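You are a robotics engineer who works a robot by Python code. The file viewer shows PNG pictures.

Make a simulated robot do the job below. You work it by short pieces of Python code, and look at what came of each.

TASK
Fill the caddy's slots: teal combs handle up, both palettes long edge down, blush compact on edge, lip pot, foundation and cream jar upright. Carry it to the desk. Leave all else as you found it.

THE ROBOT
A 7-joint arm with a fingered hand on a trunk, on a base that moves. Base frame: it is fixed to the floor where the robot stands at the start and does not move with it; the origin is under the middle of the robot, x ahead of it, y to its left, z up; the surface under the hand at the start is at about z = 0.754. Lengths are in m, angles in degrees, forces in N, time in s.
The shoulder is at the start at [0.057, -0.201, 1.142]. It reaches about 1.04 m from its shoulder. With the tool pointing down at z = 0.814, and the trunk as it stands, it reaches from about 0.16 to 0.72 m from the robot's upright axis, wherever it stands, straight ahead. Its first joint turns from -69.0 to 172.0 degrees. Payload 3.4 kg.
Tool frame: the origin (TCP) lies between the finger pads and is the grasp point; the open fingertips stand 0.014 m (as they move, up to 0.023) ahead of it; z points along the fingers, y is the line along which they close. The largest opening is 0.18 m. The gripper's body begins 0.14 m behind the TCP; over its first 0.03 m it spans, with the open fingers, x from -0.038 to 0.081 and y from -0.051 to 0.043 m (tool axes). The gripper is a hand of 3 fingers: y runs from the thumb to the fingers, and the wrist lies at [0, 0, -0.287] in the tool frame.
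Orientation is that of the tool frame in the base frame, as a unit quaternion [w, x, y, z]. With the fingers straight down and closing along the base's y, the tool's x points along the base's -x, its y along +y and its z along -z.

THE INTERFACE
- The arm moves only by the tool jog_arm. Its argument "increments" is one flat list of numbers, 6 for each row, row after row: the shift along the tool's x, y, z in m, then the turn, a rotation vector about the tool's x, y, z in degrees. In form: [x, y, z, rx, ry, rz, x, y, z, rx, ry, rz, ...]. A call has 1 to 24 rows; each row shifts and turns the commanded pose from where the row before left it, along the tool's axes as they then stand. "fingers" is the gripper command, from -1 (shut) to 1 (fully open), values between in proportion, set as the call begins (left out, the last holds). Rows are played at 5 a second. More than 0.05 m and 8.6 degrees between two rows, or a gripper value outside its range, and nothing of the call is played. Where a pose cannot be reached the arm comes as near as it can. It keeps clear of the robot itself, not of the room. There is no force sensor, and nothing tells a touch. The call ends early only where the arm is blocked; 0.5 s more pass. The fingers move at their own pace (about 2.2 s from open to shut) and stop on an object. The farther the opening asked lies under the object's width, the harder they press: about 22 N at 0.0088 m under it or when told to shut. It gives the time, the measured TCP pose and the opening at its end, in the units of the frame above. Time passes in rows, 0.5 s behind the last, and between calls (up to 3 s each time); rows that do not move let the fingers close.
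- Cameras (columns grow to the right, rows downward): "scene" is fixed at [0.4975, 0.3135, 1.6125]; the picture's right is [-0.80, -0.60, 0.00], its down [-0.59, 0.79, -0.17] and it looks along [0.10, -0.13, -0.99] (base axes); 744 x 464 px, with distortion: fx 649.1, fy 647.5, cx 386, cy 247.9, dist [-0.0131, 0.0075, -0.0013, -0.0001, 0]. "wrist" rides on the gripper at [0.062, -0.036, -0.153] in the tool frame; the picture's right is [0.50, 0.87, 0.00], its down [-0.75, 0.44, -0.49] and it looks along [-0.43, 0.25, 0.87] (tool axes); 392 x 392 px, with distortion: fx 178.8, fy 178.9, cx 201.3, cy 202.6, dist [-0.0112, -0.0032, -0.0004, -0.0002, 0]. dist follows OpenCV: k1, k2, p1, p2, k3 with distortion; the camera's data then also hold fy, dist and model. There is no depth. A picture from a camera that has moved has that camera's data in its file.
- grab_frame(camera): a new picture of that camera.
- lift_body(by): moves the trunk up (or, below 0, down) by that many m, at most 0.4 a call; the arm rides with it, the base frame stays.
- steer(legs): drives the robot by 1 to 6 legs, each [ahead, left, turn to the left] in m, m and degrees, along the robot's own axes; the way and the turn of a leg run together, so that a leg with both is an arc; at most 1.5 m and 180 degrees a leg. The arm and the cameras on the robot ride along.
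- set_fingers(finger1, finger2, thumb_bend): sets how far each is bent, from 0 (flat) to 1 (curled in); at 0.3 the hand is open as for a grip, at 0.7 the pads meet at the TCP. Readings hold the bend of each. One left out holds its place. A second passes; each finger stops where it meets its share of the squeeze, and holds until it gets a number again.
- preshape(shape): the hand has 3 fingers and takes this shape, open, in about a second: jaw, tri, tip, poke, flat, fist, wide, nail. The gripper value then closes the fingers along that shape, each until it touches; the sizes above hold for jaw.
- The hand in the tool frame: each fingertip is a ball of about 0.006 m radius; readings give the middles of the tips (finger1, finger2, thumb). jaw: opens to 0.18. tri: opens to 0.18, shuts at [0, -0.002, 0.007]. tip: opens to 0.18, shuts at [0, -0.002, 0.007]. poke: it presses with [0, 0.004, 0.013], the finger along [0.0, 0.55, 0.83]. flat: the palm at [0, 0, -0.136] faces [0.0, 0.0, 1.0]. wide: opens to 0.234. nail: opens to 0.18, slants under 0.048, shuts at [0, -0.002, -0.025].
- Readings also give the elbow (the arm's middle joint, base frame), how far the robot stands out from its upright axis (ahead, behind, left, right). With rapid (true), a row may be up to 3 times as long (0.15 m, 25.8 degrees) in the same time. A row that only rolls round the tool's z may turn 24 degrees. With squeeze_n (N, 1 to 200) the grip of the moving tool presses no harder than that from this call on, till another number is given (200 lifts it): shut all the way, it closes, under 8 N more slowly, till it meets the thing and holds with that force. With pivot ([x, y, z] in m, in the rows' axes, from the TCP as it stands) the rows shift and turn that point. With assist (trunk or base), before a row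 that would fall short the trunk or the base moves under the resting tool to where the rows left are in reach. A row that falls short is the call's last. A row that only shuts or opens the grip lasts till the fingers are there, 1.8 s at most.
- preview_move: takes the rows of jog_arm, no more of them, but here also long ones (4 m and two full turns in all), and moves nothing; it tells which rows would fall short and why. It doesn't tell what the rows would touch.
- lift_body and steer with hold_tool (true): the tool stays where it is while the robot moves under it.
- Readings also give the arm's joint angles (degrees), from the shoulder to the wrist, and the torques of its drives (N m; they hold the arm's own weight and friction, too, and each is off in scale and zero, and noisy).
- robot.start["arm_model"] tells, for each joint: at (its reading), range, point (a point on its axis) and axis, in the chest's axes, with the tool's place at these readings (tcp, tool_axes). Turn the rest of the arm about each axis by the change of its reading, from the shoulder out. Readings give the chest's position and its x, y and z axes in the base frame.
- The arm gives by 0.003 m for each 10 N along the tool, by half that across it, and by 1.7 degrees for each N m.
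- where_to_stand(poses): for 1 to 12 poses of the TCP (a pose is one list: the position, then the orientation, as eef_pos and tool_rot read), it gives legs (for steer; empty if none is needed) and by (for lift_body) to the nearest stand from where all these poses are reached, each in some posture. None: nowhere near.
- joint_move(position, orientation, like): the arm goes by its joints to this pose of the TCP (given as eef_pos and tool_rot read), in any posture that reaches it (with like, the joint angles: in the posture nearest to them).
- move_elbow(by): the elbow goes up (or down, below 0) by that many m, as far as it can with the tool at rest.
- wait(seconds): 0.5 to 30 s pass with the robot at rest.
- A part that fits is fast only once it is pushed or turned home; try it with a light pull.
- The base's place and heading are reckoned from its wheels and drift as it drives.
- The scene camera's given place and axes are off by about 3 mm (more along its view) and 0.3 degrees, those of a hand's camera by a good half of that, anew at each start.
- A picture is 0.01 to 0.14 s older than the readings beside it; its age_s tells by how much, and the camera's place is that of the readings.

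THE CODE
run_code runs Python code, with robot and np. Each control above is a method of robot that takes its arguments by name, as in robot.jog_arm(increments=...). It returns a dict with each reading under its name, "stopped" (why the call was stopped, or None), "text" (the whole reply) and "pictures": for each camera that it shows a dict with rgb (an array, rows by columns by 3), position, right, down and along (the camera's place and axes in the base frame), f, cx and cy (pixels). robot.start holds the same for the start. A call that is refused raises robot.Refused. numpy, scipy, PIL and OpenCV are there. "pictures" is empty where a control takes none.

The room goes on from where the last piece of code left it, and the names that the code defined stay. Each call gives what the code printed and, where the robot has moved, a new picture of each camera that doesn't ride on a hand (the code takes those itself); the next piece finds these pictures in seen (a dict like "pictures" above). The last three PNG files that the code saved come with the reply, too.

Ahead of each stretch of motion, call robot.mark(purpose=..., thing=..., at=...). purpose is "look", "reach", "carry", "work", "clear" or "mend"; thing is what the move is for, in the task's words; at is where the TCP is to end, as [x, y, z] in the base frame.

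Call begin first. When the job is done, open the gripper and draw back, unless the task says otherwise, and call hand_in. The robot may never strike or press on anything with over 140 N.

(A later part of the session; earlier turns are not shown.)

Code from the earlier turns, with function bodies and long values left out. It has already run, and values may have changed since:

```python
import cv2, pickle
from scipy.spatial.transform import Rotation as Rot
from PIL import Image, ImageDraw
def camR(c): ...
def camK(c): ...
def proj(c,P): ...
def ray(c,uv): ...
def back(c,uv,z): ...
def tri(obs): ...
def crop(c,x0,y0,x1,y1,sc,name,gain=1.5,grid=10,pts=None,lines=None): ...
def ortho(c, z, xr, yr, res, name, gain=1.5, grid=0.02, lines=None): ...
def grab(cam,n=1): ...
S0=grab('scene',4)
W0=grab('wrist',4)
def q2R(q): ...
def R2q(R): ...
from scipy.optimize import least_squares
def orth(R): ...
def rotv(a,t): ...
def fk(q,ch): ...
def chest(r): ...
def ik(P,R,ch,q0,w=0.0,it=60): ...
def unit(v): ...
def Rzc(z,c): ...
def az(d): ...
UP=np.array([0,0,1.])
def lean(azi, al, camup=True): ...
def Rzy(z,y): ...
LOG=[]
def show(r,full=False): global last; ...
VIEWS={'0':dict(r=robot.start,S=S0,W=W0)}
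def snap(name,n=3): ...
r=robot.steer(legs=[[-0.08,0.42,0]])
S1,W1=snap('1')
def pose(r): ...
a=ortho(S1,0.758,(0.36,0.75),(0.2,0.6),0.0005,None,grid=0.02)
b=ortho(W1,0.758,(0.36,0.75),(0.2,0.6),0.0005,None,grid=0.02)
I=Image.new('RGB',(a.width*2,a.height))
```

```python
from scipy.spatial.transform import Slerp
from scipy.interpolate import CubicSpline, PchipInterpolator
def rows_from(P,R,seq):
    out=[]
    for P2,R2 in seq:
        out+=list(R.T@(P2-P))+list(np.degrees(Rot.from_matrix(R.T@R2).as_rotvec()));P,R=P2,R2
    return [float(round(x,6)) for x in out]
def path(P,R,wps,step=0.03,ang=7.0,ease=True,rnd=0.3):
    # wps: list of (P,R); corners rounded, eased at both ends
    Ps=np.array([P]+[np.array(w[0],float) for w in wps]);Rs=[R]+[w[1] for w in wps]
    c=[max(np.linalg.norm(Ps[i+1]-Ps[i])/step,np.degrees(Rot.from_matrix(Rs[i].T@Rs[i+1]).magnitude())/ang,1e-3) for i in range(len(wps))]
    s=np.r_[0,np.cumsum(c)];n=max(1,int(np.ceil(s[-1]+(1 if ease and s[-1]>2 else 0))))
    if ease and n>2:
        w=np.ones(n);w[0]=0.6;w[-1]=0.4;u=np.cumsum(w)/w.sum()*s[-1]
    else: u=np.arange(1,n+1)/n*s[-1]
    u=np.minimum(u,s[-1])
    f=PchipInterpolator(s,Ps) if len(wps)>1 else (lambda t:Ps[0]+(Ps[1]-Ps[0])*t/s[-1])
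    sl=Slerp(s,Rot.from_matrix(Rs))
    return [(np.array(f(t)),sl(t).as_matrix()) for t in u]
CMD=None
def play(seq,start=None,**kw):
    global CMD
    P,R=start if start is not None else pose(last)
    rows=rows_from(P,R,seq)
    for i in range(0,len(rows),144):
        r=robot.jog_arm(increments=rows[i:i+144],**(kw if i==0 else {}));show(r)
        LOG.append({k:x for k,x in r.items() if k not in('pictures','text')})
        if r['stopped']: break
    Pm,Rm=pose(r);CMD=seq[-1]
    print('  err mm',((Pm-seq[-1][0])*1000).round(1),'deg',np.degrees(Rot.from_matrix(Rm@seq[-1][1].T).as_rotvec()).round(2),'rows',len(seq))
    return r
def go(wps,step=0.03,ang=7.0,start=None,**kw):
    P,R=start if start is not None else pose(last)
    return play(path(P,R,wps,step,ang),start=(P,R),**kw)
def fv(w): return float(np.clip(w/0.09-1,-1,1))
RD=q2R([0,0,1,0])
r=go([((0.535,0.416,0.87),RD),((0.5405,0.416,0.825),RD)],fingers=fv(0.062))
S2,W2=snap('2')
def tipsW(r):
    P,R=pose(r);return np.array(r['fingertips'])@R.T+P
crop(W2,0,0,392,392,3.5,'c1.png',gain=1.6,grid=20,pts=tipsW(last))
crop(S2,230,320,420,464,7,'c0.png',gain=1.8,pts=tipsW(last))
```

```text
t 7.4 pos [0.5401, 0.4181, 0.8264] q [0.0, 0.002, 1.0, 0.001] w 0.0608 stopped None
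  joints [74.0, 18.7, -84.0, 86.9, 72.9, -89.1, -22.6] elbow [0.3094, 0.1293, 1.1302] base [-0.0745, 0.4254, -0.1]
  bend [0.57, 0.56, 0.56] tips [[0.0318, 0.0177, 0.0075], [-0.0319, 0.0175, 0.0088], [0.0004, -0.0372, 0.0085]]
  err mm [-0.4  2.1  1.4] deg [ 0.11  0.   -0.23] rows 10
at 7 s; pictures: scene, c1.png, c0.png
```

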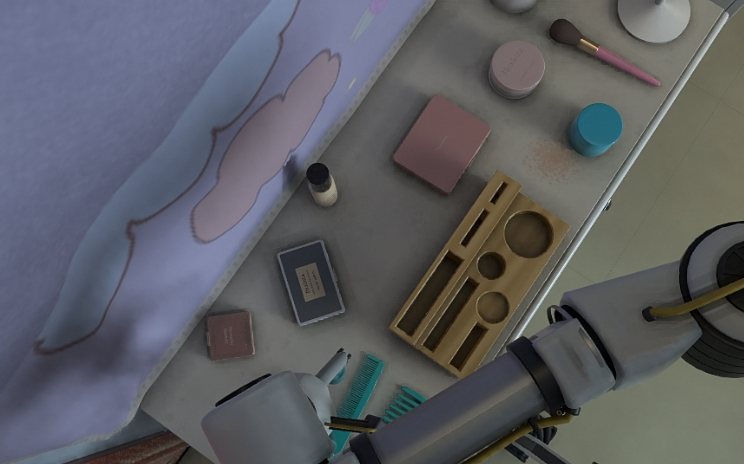

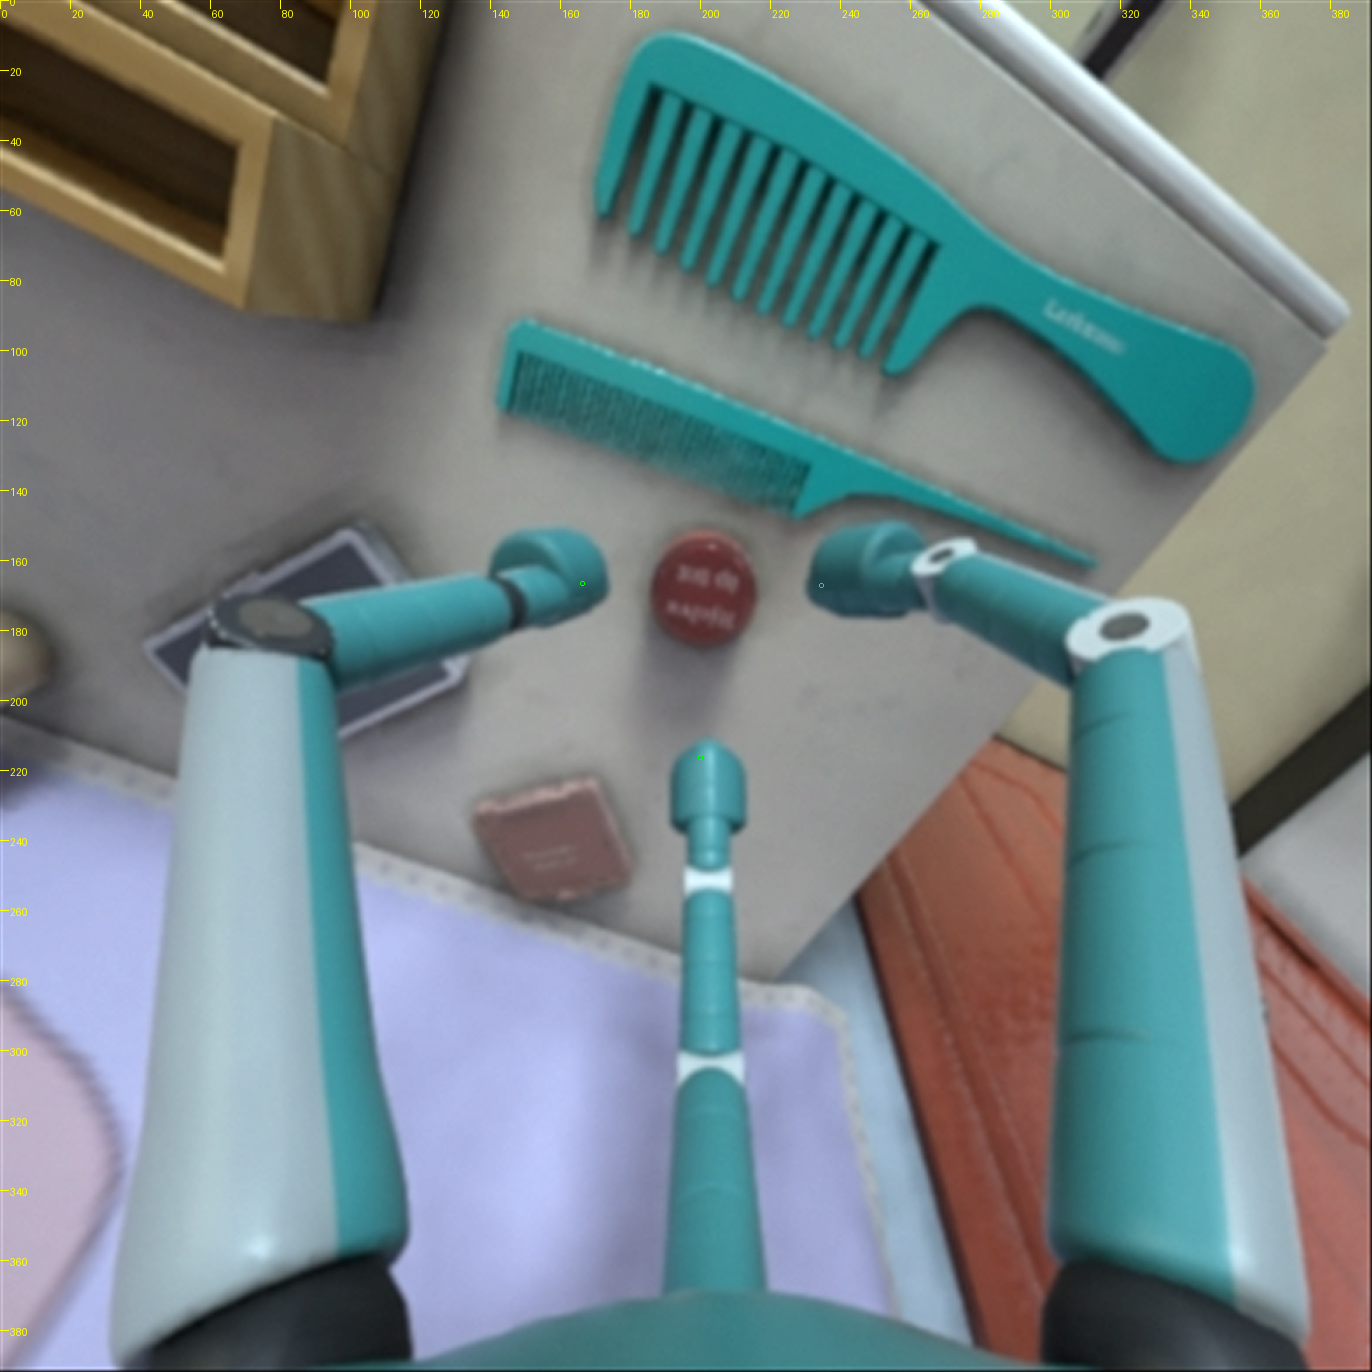

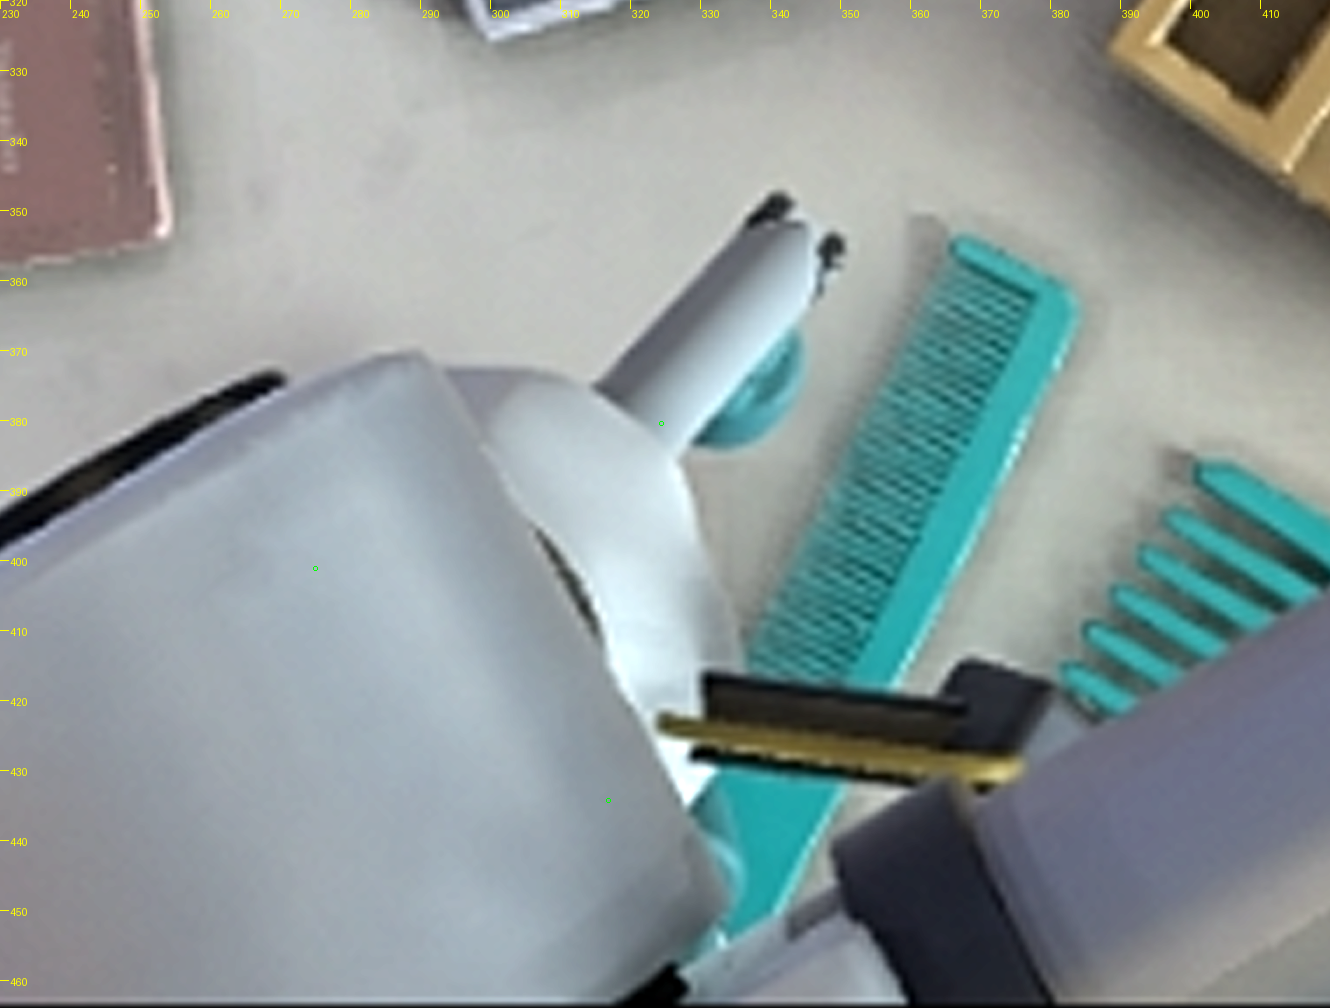

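```python
crop(W2,130,130,280,250,9,'c1.png',gain=1.6,pts=tipsW(last))
crop(W2,0,0,200,130,7,'c0.png',gain=1.6)
crop(W2,160,0,392,180,6,'c2.png',gain=1.6)
print(tri([(W1,(157.5,207.7)),(W2,(201.3,170.2))]))
print(tri([(S1,(315,399.7)),(W2,(201.3,170.2))]))
for z in (0.770,0.774,0.778): print(z,back(W2,(201.3,170.2),z),back(W1,(157.5,207.7),z),back(S1,(315,399.7),z))
```

```text
(array([0.5406, 0.4188, 0.7706]), [array([0., 0.]), array([-0. , -0.1])])
(array([0.5354, 0.4121, 0.7904]), [array([-1.1,  2.5]), array([-2.9, -0.9])])
0.77 [0.5408 0.419  0.77  ] [0.541  0.4188 0.77  ] [0.5371 0.4112 0.77  ]
0.774 [0.5396 0.4183 0.774 ] [0.5383 0.4186 0.774 ] [0.5369 0.4107 0.774 ]
0.778 [0.5384 0.4176 0.778 ] [0.5357 0.4183 0.778 ] [0.5367 0.4103 0.778 ]
at 7 s; pictures: c1.png, c0.png, c2.png
```

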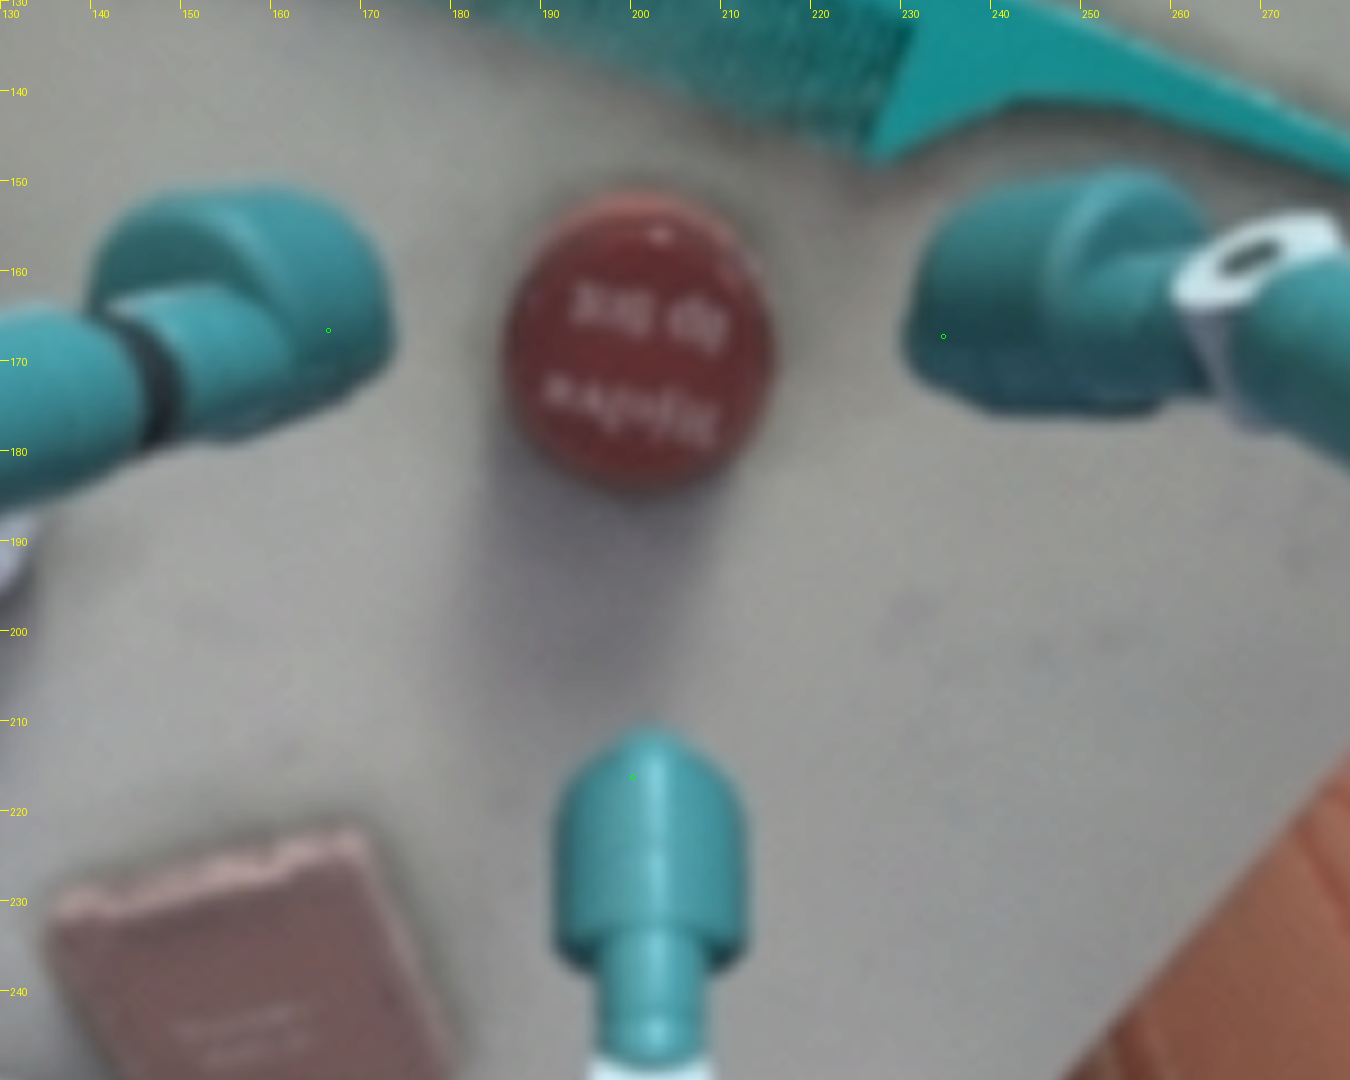

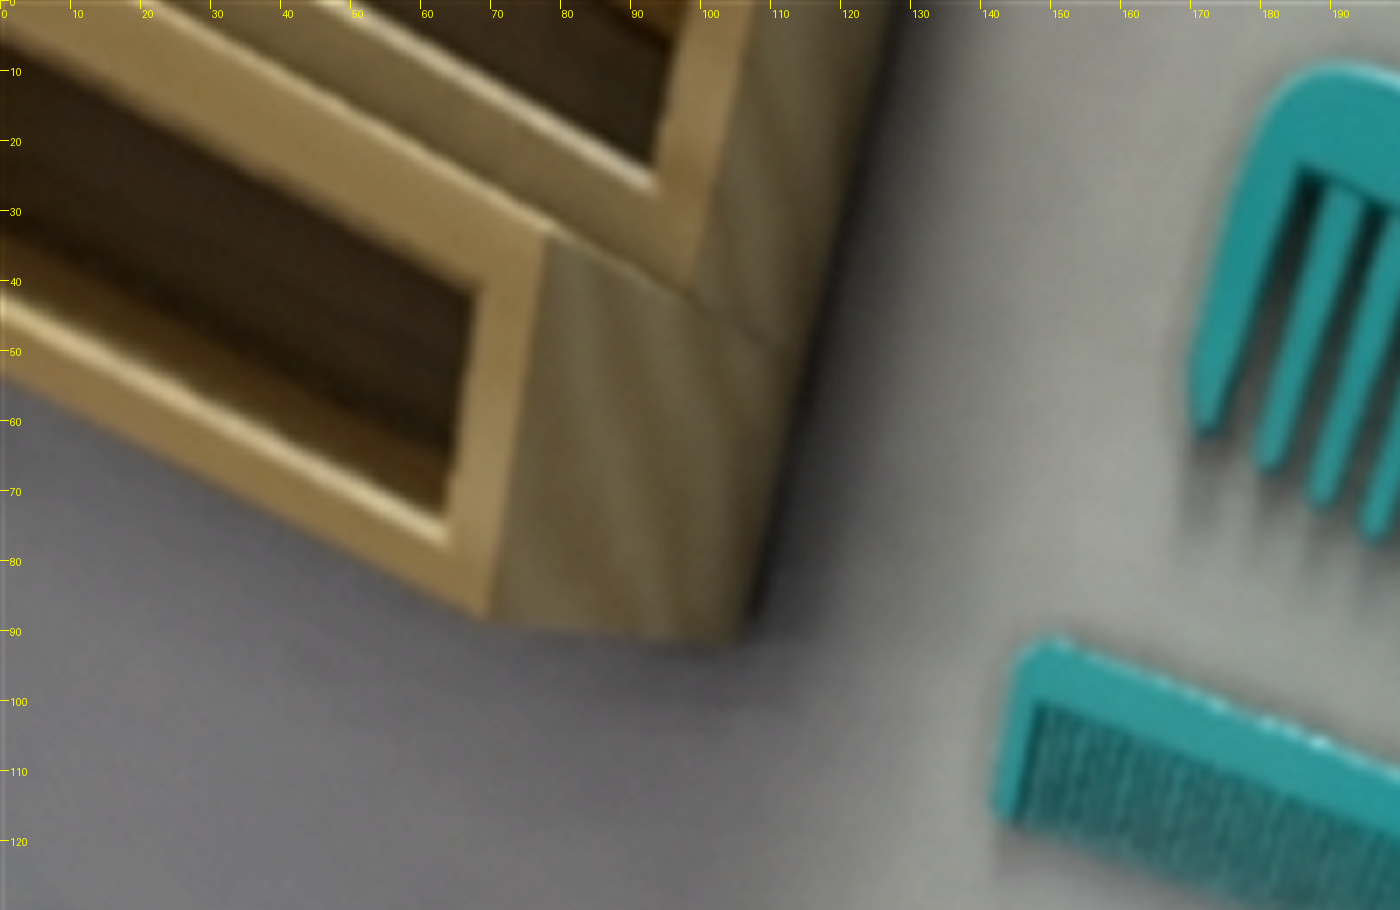

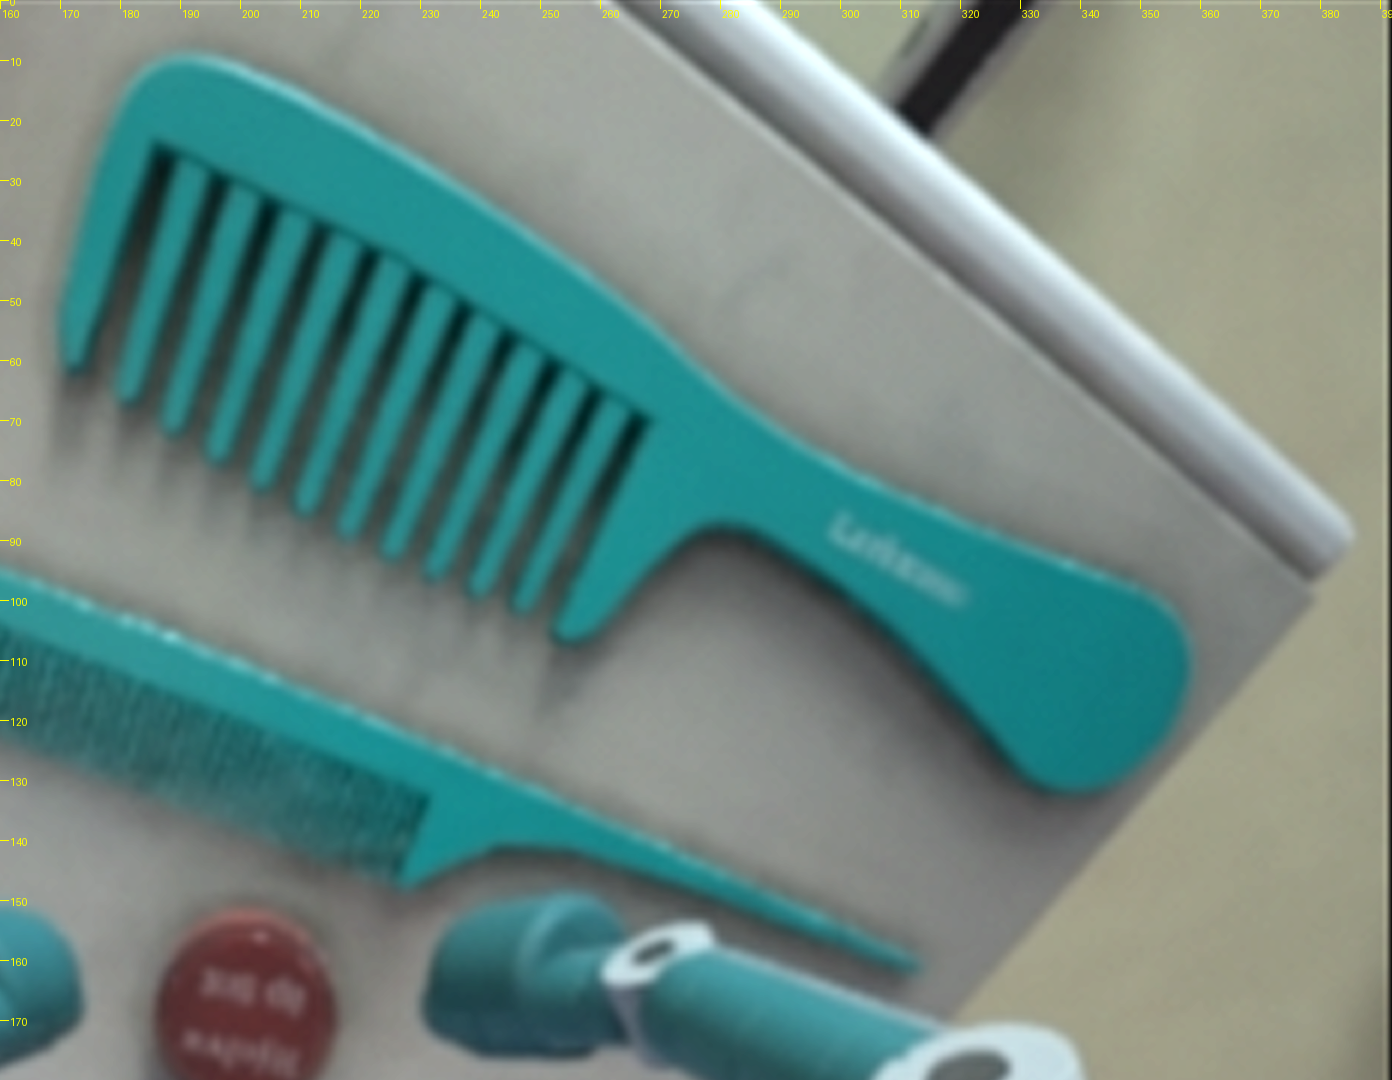

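```python
crop(W1,0,80,140,250,8,'c0.png',gain=1.6)
crop(W2,30,140,200,270,8,'c1.png',gain=1.8)
```

```text
at 7 s; pictures: c0.png, c1.png
```

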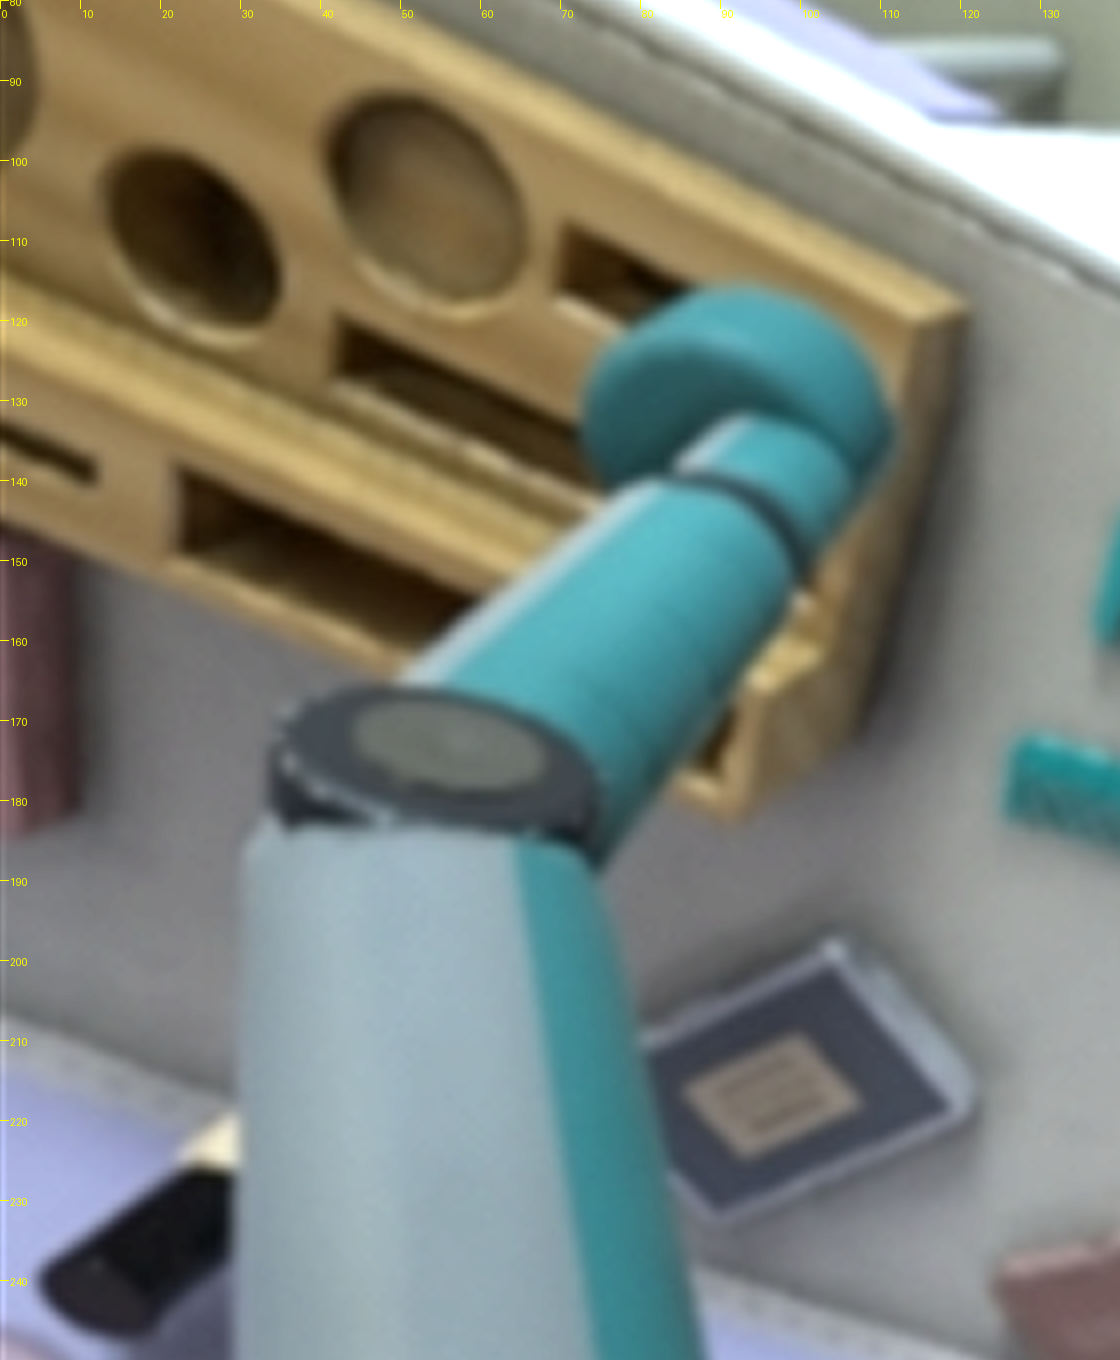

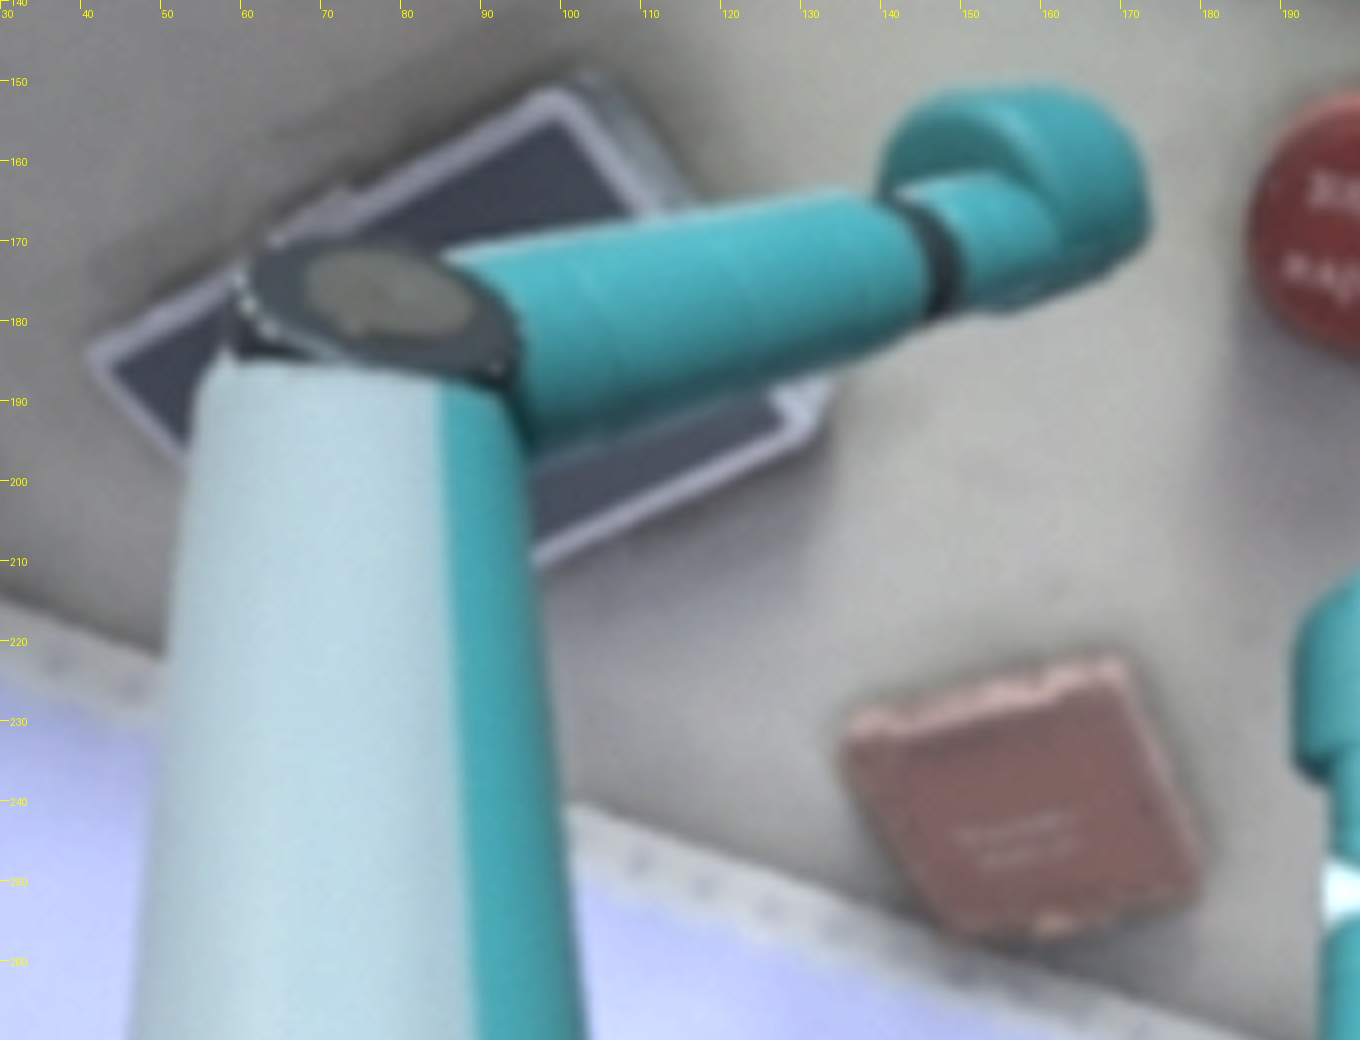

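```python
OBS={
'lowNR':{'S':(570.7,226.2),'0':(221.7,133.2)},
'lowNL':{'S':(466.7,382.3),'0':(321,193.2),'1':(114.3,120.3)},
'lowNLb':{'1':(121,118)},
'hiNL':{'S':(414,344.5),'0':(299.7,228.2),'2':(79.2,32.6)},
'hiFL':{'S':(388.2,326.7),'0':(289.2,240.2),'1':(92,183),'2':(70,88.5)},
'hiFLb':{'1':(107.5,172),'2':(106,92)},
'hiFR':{'S':(497.3,169.3),'0':(191.5,195.2)},
'bigNR':{'S':(464.3,259.5),'0':(252.5,209.5),'1':(21.8,137.5)},
'bigFL':{'S':(393.7,325.8),'2':(63.8,78)},
'bigNL':{'S':(411.3,336.7),'2':(69,41)},
'midFL':{'S':(420.5,343.8),'2':(93.8,27.5)},
'blushNR':{'S':(488.3,328.7),'0':(291,184.5),'1':(70.3,107.2)},
'midNR':{'S':(479.2,283),'0':(261.5,192),'1':(42,118.7)},
'lab1':{'S':(294.7,268.2),'1':(93,225),'0':(248.5,264.8)},
'lab2':{'S':(315.2,261.8),'1':(85.2,216.5),'0':(244.6,258.3)},
'lab3':{'S':(325.5,294.7),'1':(100,209),'0':(260.7,252.3)},
'lab4':{'S':(305,301.8),'1':(107.8,217.5),'0':(264,259.2)},
'gi2':{'S':(319.8,241.8),'2':(43.8,185.8)},
'gi3':{'S':(341.3,308.3),'1':(103.7,200.2),'2':(99.3,154.5)},
'gi4':{'S':(300.7,322.6),'1':(118.6,218.2),'2':(128.7,193)},
'gi1':{'S':(279.3,254.5),'1':(90,231.3)},
'wc1':{'S':(421,401.5),'1':(143,147.3),'2':(185.2,23.3)},
'wc2':{'S':(400.8,386.6),'1':(137.7,160.5),'2':(172,62)},
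'wc3':{'S':(362,450.5),'1':(180.5,178.5),'2':(253.5,106.5)},
'wc4':{'1':(184.5,163.3),'2':(268.7,69.5)},
'tc1':{'S':(378,361.5),'2':(147.8,100.2)},
'tc2':{'S':(343.5,431.3),'2':(231.3,132.2)},
'tc3':{'S':(330,425.7),'1':(170.5,196),'2':(226.5,148)},
'tc4':{'S':(365.8,354.3),'1':(125.7,182.5),'2':(143,118)},
'tctip':{'1':(218,202.2),'2':(313,161)},
'lip':{'S':(315,399.7),'0':(311,251),'1':(157.5,207.7),'2':(201.3,170.2)},
'cap':{'S':(317.2,173.3),'1':(12,242.3)},
'star':{'S':(352,84),'0':(157,267)},
'tabcorner':{'1':(243,173),'2':(379,99.5)},
'tabback':{'S':(141,407),'1':(181.7,268.3),'2':(221,279.5)},
}
def adj(c,d):
    # d: translation (world), rotation vector (world, rad)
    o=dict(c);Rr=camR(c)@Rot.from_rotvec(d[3:]).as_matrix().T
    o['position']=np.array(c['position'])+d[:3];o['right'],o['down'],o['along']=Rr
    return o
def BA(names,verbose=True,extra=None):
    pts=[k for k,o in OBS.items() if len([n for n in o if n in names or n=='S'])>=2]
    def cams(x):
        C={'S':adj(S1,x[:6])};he=x[6:12];od=x[12:15]
        for i,n in enumerate(names):
            c=VIEWS[n]['W'];P,R=pose(VIEWS[n]['r']);d=x[15+6*i:21+6*i]+np.r_[R@he[:3],R@he[3:]]
            if n=='0':
                d=d+np.r_[od[:2],0,0,0,od[2]]
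            C[n]=adj(c,d)
        return C
    nc=15+6*len(names)
    C=cams(np.zeros(nc))
    X0=np.array([tri([(C[n],uv) for n,uv in OBS[k].items() if n in C])[0] for k in pts])
    sig=np.r_[[0.008,0.008,0.004],np.radians([0.3,0.3,0.7]),[0.001]*3,np.radians([0.15]*3),[0.008,0.008,np.radians(0.7)],np.tile(np.r_[[0.001]*3,np.radians([0.15]*3)],len(names))]
    def res(x):
        C=cams(x);X=x[nc:].reshape(-1,3);o=[x[:nc]/sig]
        for n,c in C.items():
            idx=[i for i,k in enumerate(pts) if n in OBS[k]]
            if idx:o.append(((proj(c,X[idx])-np.array([OBS[pts[i]][n] for i in idx]))/0.45).ravel())
        if extra:o.append(extra(C,dict(zip(pts,X))))
        return np.concatenate(o)
    s=least_squares(res,np.r_[np.zeros(nc),X0.ravel()],loss='soft_l1',f_scale=1.5,x_scale=np.r_[sig,[0.001]*X0.size])
    C=cams(s.x);X=dict(zip(pts,s.x[nc:].reshape(-1,3)))
    if verbose:
        for nm,a in [('S',0),('he',6)]+[(n,15+6*i) for i,n in enumerate(names)]:print(nm,(s.x[a:a+3]*1000).round(1),np.degrees(s.x[a+3:a+6]).round(2))
        print('od',s.x[12:15])
        for k in pts: print(k,X[k],{n:round(float(np.linalg.norm(proj(C[n],X[k])[0]-uv)),1) for n,uv in OBS[k].items() if n in C})
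    return C,X,s.x
C,X,xx=BA(['0','1','2'])
```

```text
S [3.1 4.2 1.1] [ 0.12 -0.04  0.24]
he [ 0.  -0.1  0.1] [ 0.03  0.   -0.01]
0 [ 0.   0.1 -0.3] [ 0.04  0.03 -0.  ]
1 [-0.   0.4  0.2] [-0.01  0.01 -0.02]
2 [-0.  -0.5  0.1] [-0.06 -0.04  0.03]
od [ 0.0007  0.0047 -0.0011]
lowNR [0.4082 0.0404 0.781 ] {'S': 0.3, '0': 0.5}
lowNL [0.4018 0.2849 0.7904] {'S': 0.3, '0': 0.2, '1': 0.3}
hiNL [0.4829 0.2878 0.8158] {'S': 0.5, '0': 0.1, '2': 0.2}
hiFL [0.5201 0.2896 0.8172] {'S': 0.3, '0': 0.6, '1': 0.5, '2': 0.2}
hiFLb [0.52   0.2898 0.7571] {'1': 0.3, '2': 0.1}
hiFR [0.529  0.0463 0.8155] {'S': 0.1, '0': 0.2}
bigNR [0.4949 0.167  0.8183] {'S': 0.5, '0': 0.2, '1': 0.3}
bigFL [0.5154 0.2843 0.8174] {'S': 0.3, '2': 0.1}
bigNL [0.491  0.2822 0.8154] {'S': 0.4, '2': 0.2}
midFL [0.4751 0.2811 0.7877] {'S': 0.4, '2': 0.2}
blushNR [0.4186 0.2149 0.7908] {'S': 0.1, '0': 0.1, '1': 0.0}
midNR [0.4616 0.1743 0.7894] {'S': 0.1, '0': 0.4, '1': 0.1}
lab1 [0.6652 0.3002 0.7709] {'S': 0.1, '1': 0.1, '0': 0.2}
lab2 [0.6495 0.2772 0.7696] {'S': 0.2, '1': 0.3, '0': 0.5}
lab3 [0.6122 0.3032 0.7678] {'S': 0.1, '1': 0.2, '0': 0.2}
lab4 [0.6275 0.3265 0.7686] {'S': 0.2, '1': 0.5, '0': 0.1}
gi2 [0.6609 0.2522 0.7684] {'S': 0.1, '2': 0.1}
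gi3 [0.5845 0.3048 0.7683] {'S': 0.2, '1': 0.2, '2': 0.1}
gi4 [0.6154 0.3512 0.769 ] {'S': 0.2, '1': 1.0, '2': 0.2}
gi1 [0.6937 0.2976 0.7664] {'S': 0.1, '1': 0.2}
wc1 [0.431  0.3385 0.7612] {'S': 0.3, '1': 0.3, '2': 0.3}
wc2 [0.4625 0.3394 0.7581] {'S': 0.1, '1': 0.4, '2': 0.3}
wc3 [0.4539 0.433  0.7602] {'S': 0.5, '1': 0.4, '2': 0.3}
wc4 [0.4196 0.426  0.7592] {'1': 0.0, '2': 0.0}
tc1 [0.5053 0.3312 0.7575] {'S': 0.1, '2': 0.1}
tc2 [0.4876 0.4294 0.7489] {'S': 0.1, '2': 0.1}
tc3 [0.5055 0.4333 0.7559] {'S': 0.2, '1': 0.1, '2': 0.2}
tc4 [0.5239 0.3332 0.7583] {'S': 0.2, '1': 0.4, '2': 0.2}
tctip [0.4639 0.5368 0.7572] {'1': 0.4, '2': 0.2}
lip [0.5406 0.4179 0.7699] {'S': 0.4, '0': 0.5, '1': 0.4, '2': 0.3}
cap [0.697  0.1953 0.8614] {'S': 0.1, '1': 0.1}
star [0.7458 0.0665 0.8183] {'S': 0.1, '0': 0.2}
tabcorner [0.3777 0.5477 0.757 ] {'1': 0.9, '2': 0.3}
tabback [0.7158 0.5626 0.7533] {'S': 0.2, '1': 1.5, '2': 0.1}
at 7 s; pictures: none, as the robot has not moved
```

```python
SC=C['S']
def withimg(c,v): o=dict(c);o['rgb']=v['rgb'];return o
S1h=grab('scene',1)
def rect(c,O,U,V,ur,vr,res,name=None,gain=1.6,grid=0.01,lines=None):
    # image right = U, image down = V
    W=int((ur[1]-ur[0])/res);H=int((vr[1]-vr[0])/res)
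    uu,vv=np.meshgrid(ur[0]+np.arange(W)*res,vr[0]+np.arange(H)*res)
    P=np.array(O)+uu.reshape(-1,1)*U+vv.reshape(-1,1)*V
    uv=proj(c,P).astype(np.float32)
    o=cv2.remap(c['rgb'],uv[:,0].reshape(H,W),uv[:,1].reshape(H,W),cv2.INTER_CUBIC)
    I=Image.fromarray(np.clip(o.astype(float)*gain,0,255).astype(np.uint8));d=ImageDraw.Draw(I,'RGBA')
    if grid:
        for x in np.arange(np.ceil(ur[0]/grid)*grid,ur[1],grid):
            r=(x-ur[0])/res;d.line([(r,0),(r,H)],fill=(0,255,255,50));d.text((r+2,2),'%d'%round(x*1000),fill=(255,255,0))
        for y in np.arange(np.ceil(vr[0]/grid)*grid,vr[1],grid):
            r=(y-vr[0])/res;d.line([(0,r),(W,r)],fill=(0,255,255,50));d.text((2,r),'%d'%round(y*1000),fill=(255,255,0))
    if lines is not None:
        for L in lines:
            L=np.array(L)-O;d.line([((q@U-ur[0])/res,(q@V-vr[0])/res) for q in L],fill=(255,30,30,255))
    if name:I.save(name)
    return I
ZL,ZH,ZT=0.789,0.8165,0.754
a=back(SC,(466.7,382.3),ZL);b=back(SC,(570.7,226.2),ZL);c_=back(SC,(388.2,326.7),ZH);d_=back(SC,(497.3,169.3),ZH)
print(a,b,c_,d_)
u=unit((b-a)+(d_-c_));print(u,np.degrees(np.arctan2(u[0],-u[1])))
CU=u;CV=np.cross(-UP,CU) # CU: to the robot's right, CV: toward the robot
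CO=np.r_[c_[:2],0]
print(CO,CU,CV)
rect(SC,CO+ZH*UP,CU,CV,(-0.01,0.26),(-0.01,0.05),0.00015,'c0.png')
rect(SC,CO+ZL*UP,CU,CV,(-0.01,0.26),(0.03,0.13),0.00015,'c1.png')
```

```text
[0.4014 0.285  0.789 ] [0.4095 0.0428 0.789 ] [0.5204 0.2893 0.8165] [0.5288 0.0468 0.8165]
[ 0.0342 -0.9994  0.    ] 1.9603924567795268
[0.5204 0.2893 0.    ] [ 0.0342 -0.9994  0.    ] [-0.9994 -0.0342  0.    ]
at 7 s; pictures: c0.png, c1.png
```

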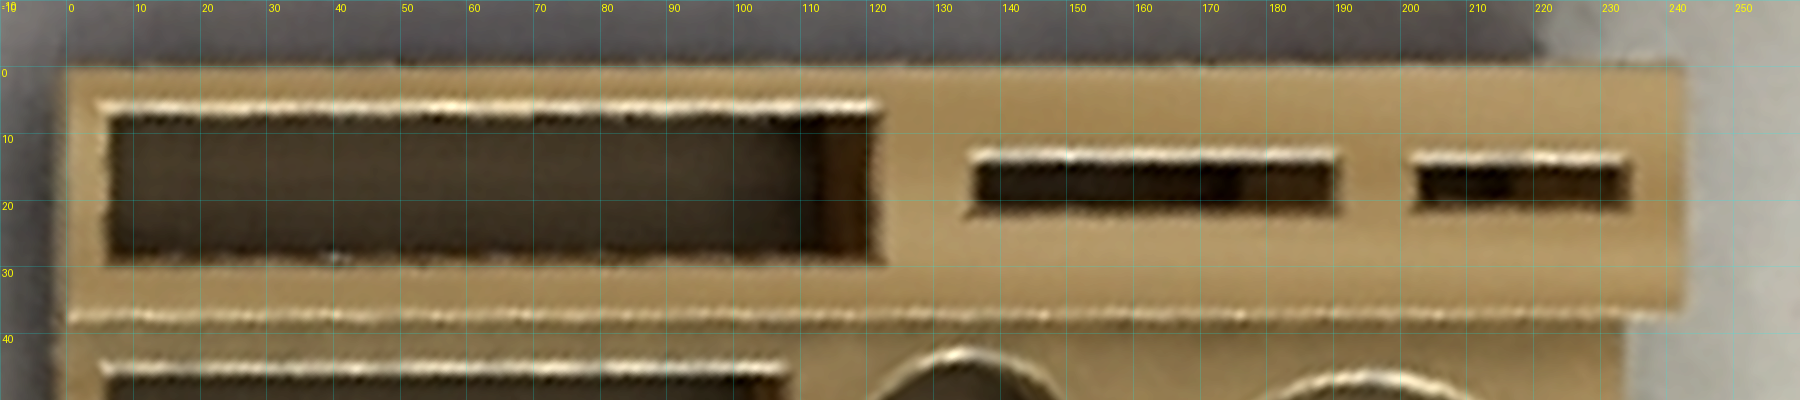

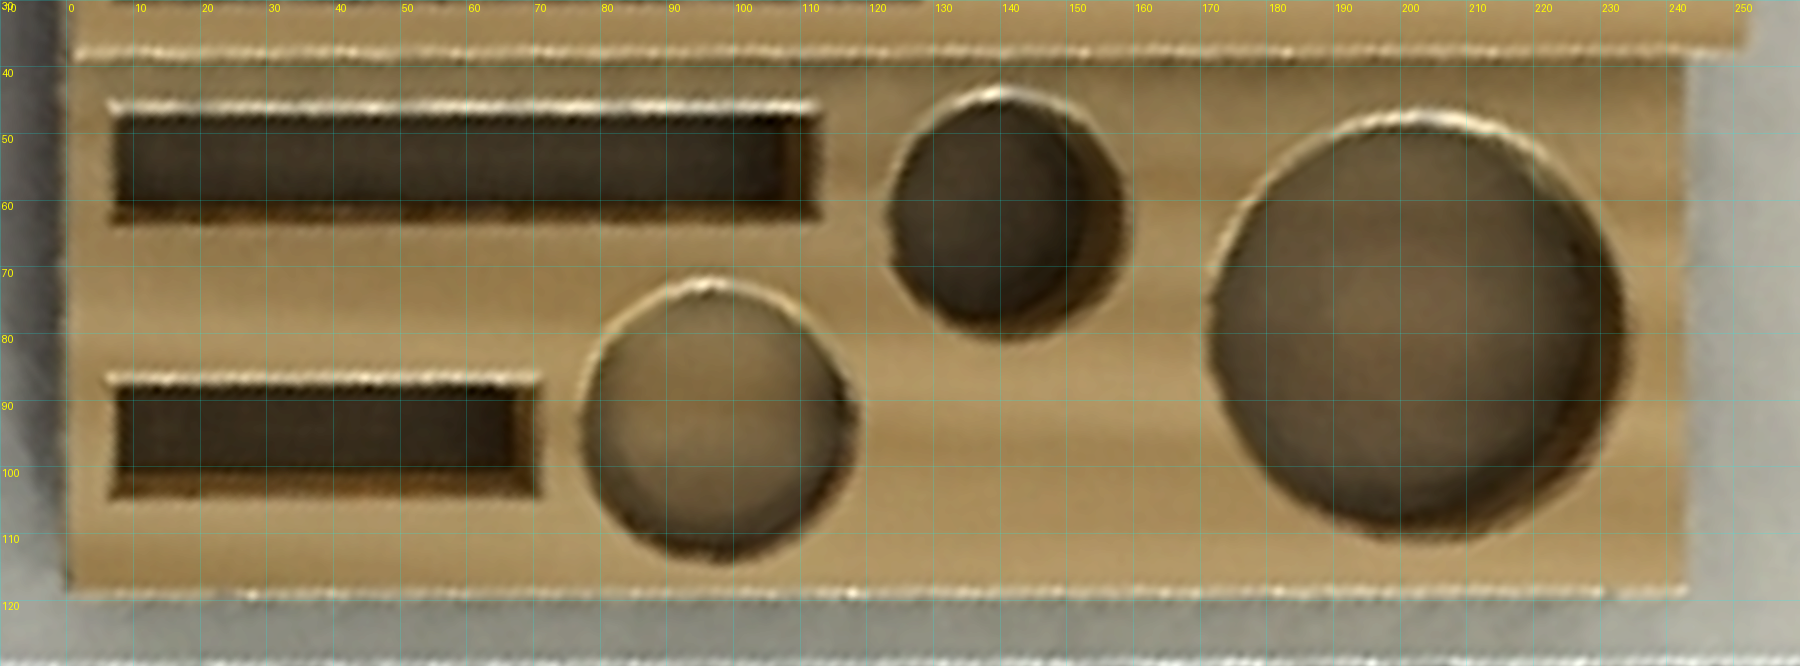

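```python
def cad(u,v,z): return CO+CU*u/1000+CV*v/1000+UP*z
SL={'big':(63.7,17.5,114.5,22,ZH,0.045),'wide':(163.2,17.5,53.5,7.5,ZH,0.054),'tail':(217.8,17.5,30.5,6.5,ZH,0.054),
    'mid':(59.7,54.5,104.5,16,ZL,0.027),'blush':(38.7,95.3,62.5,16.4,ZL,0.025)}
HO={'lip':(97.7,93.2,40),'fou':(141,62.2,35.5),'jar':(202.5,79.2,63)}
def circ(c,r,n=40,U=np.array([1.,0,0]),V=np.array([0,1.,0])):
    t=np.linspace(0,2*np.pi,n+1)[:,None];return np.array(c)+r*(np.cos(t)*U+np.sin(t)*V)
def cadlines(ch=1.5):
    L=[[cad(0,0,ZH),cad(242.6,0,ZH),cad(242.6,37.5,ZH),cad(0,37.5,ZH),cad(0,0,ZH)],[cad(0,37.5,ZL),cad(0,119.3,ZL),cad(242.6,119.3,ZL),cad(242.6,37.5,ZL)]]
    for u,v,l,w,z,d in SL.values():
        l=l/2+ch;w=w/2+ch;L.append([cad(u-l,v-w,z),cad(u+l,v-w,z),cad(u+l,v+w,z),cad(u-l,v+w,z),cad(u-l,v-w,z)])
    for u,v,d in HO.values():L.append(circ(cad(u,v,ZL),(d/2+ch)/1000))
    return [np.array(l) for l in L]
print({k:cad(*v[:2],ZL) for k,v in HO.items()})
Pl=np.array([0.5402,0.4175,0.7735])
P,R=pose(last)
r=go([(Pl,RD)],step=0.018,start=(np.array([0.5403,0.4174,0.8260]),RD))
r=play([(Pl,RD)],start=(Pl,RD),fingers=-1,squeeze_n=12)
S3,W3=snap('3')
crop(W3,110,110,290,270,7,'c1.png',gain=1.6,pts=tipsW(last))
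```

```text
{'lip': array([0.4306, 0.1885, 0.789 ]), 'fou': array([0.463 , 0.1463, 0.789 ]), 'jar': array([0.4482, 0.0842, 0.789 ])}
t 9.5 pos [0.5393, 0.4192, 0.772] q [0.0, 0.002, 1.0, 0.001] w 0.0606 stopped None
  joints [70.1, 17.6, -85.9, 83.5, 69.3, -85.0, -23.9] elbow [0.3051, 0.1383, 1.1029] base [-0.0745, 0.4254, -0.1]
  bend [0.57, 0.56, 0.56] tips [[0.0318, 0.0177, 0.0075], [-0.0319, 0.0175, 0.0088], [0.0004, -0.0372, 0.0085]]
  err mm [-0.9  1.7 -1.5] deg [ 0.11  0.   -0.23] rows 4
t 11.0 pos [0.5405, 0.4192, 0.7733] q [0.0, 0.002, 1.0, 0.001] w 0.0324 stopped None
  joints [70.1, 17.5, -85.8, 83.4, 69.4, -85.0, -24.0] elbow [0.3051, 0.1383, 1.1029] base [-0.0745, 0.4254, -0.1]
  bend [0.63, 0.62, 0.63] tips [[0.018, 0.0106, 0.0072], [-0.0211, 0.0145, 0.0071], [0.0001, -0.0221, 0.0072]]
  err mm [ 0.3  1.7 -0.2] deg [ 0.11  0.   -0.23] rows 1
at 11 s; pictures: scene, c1.png
```

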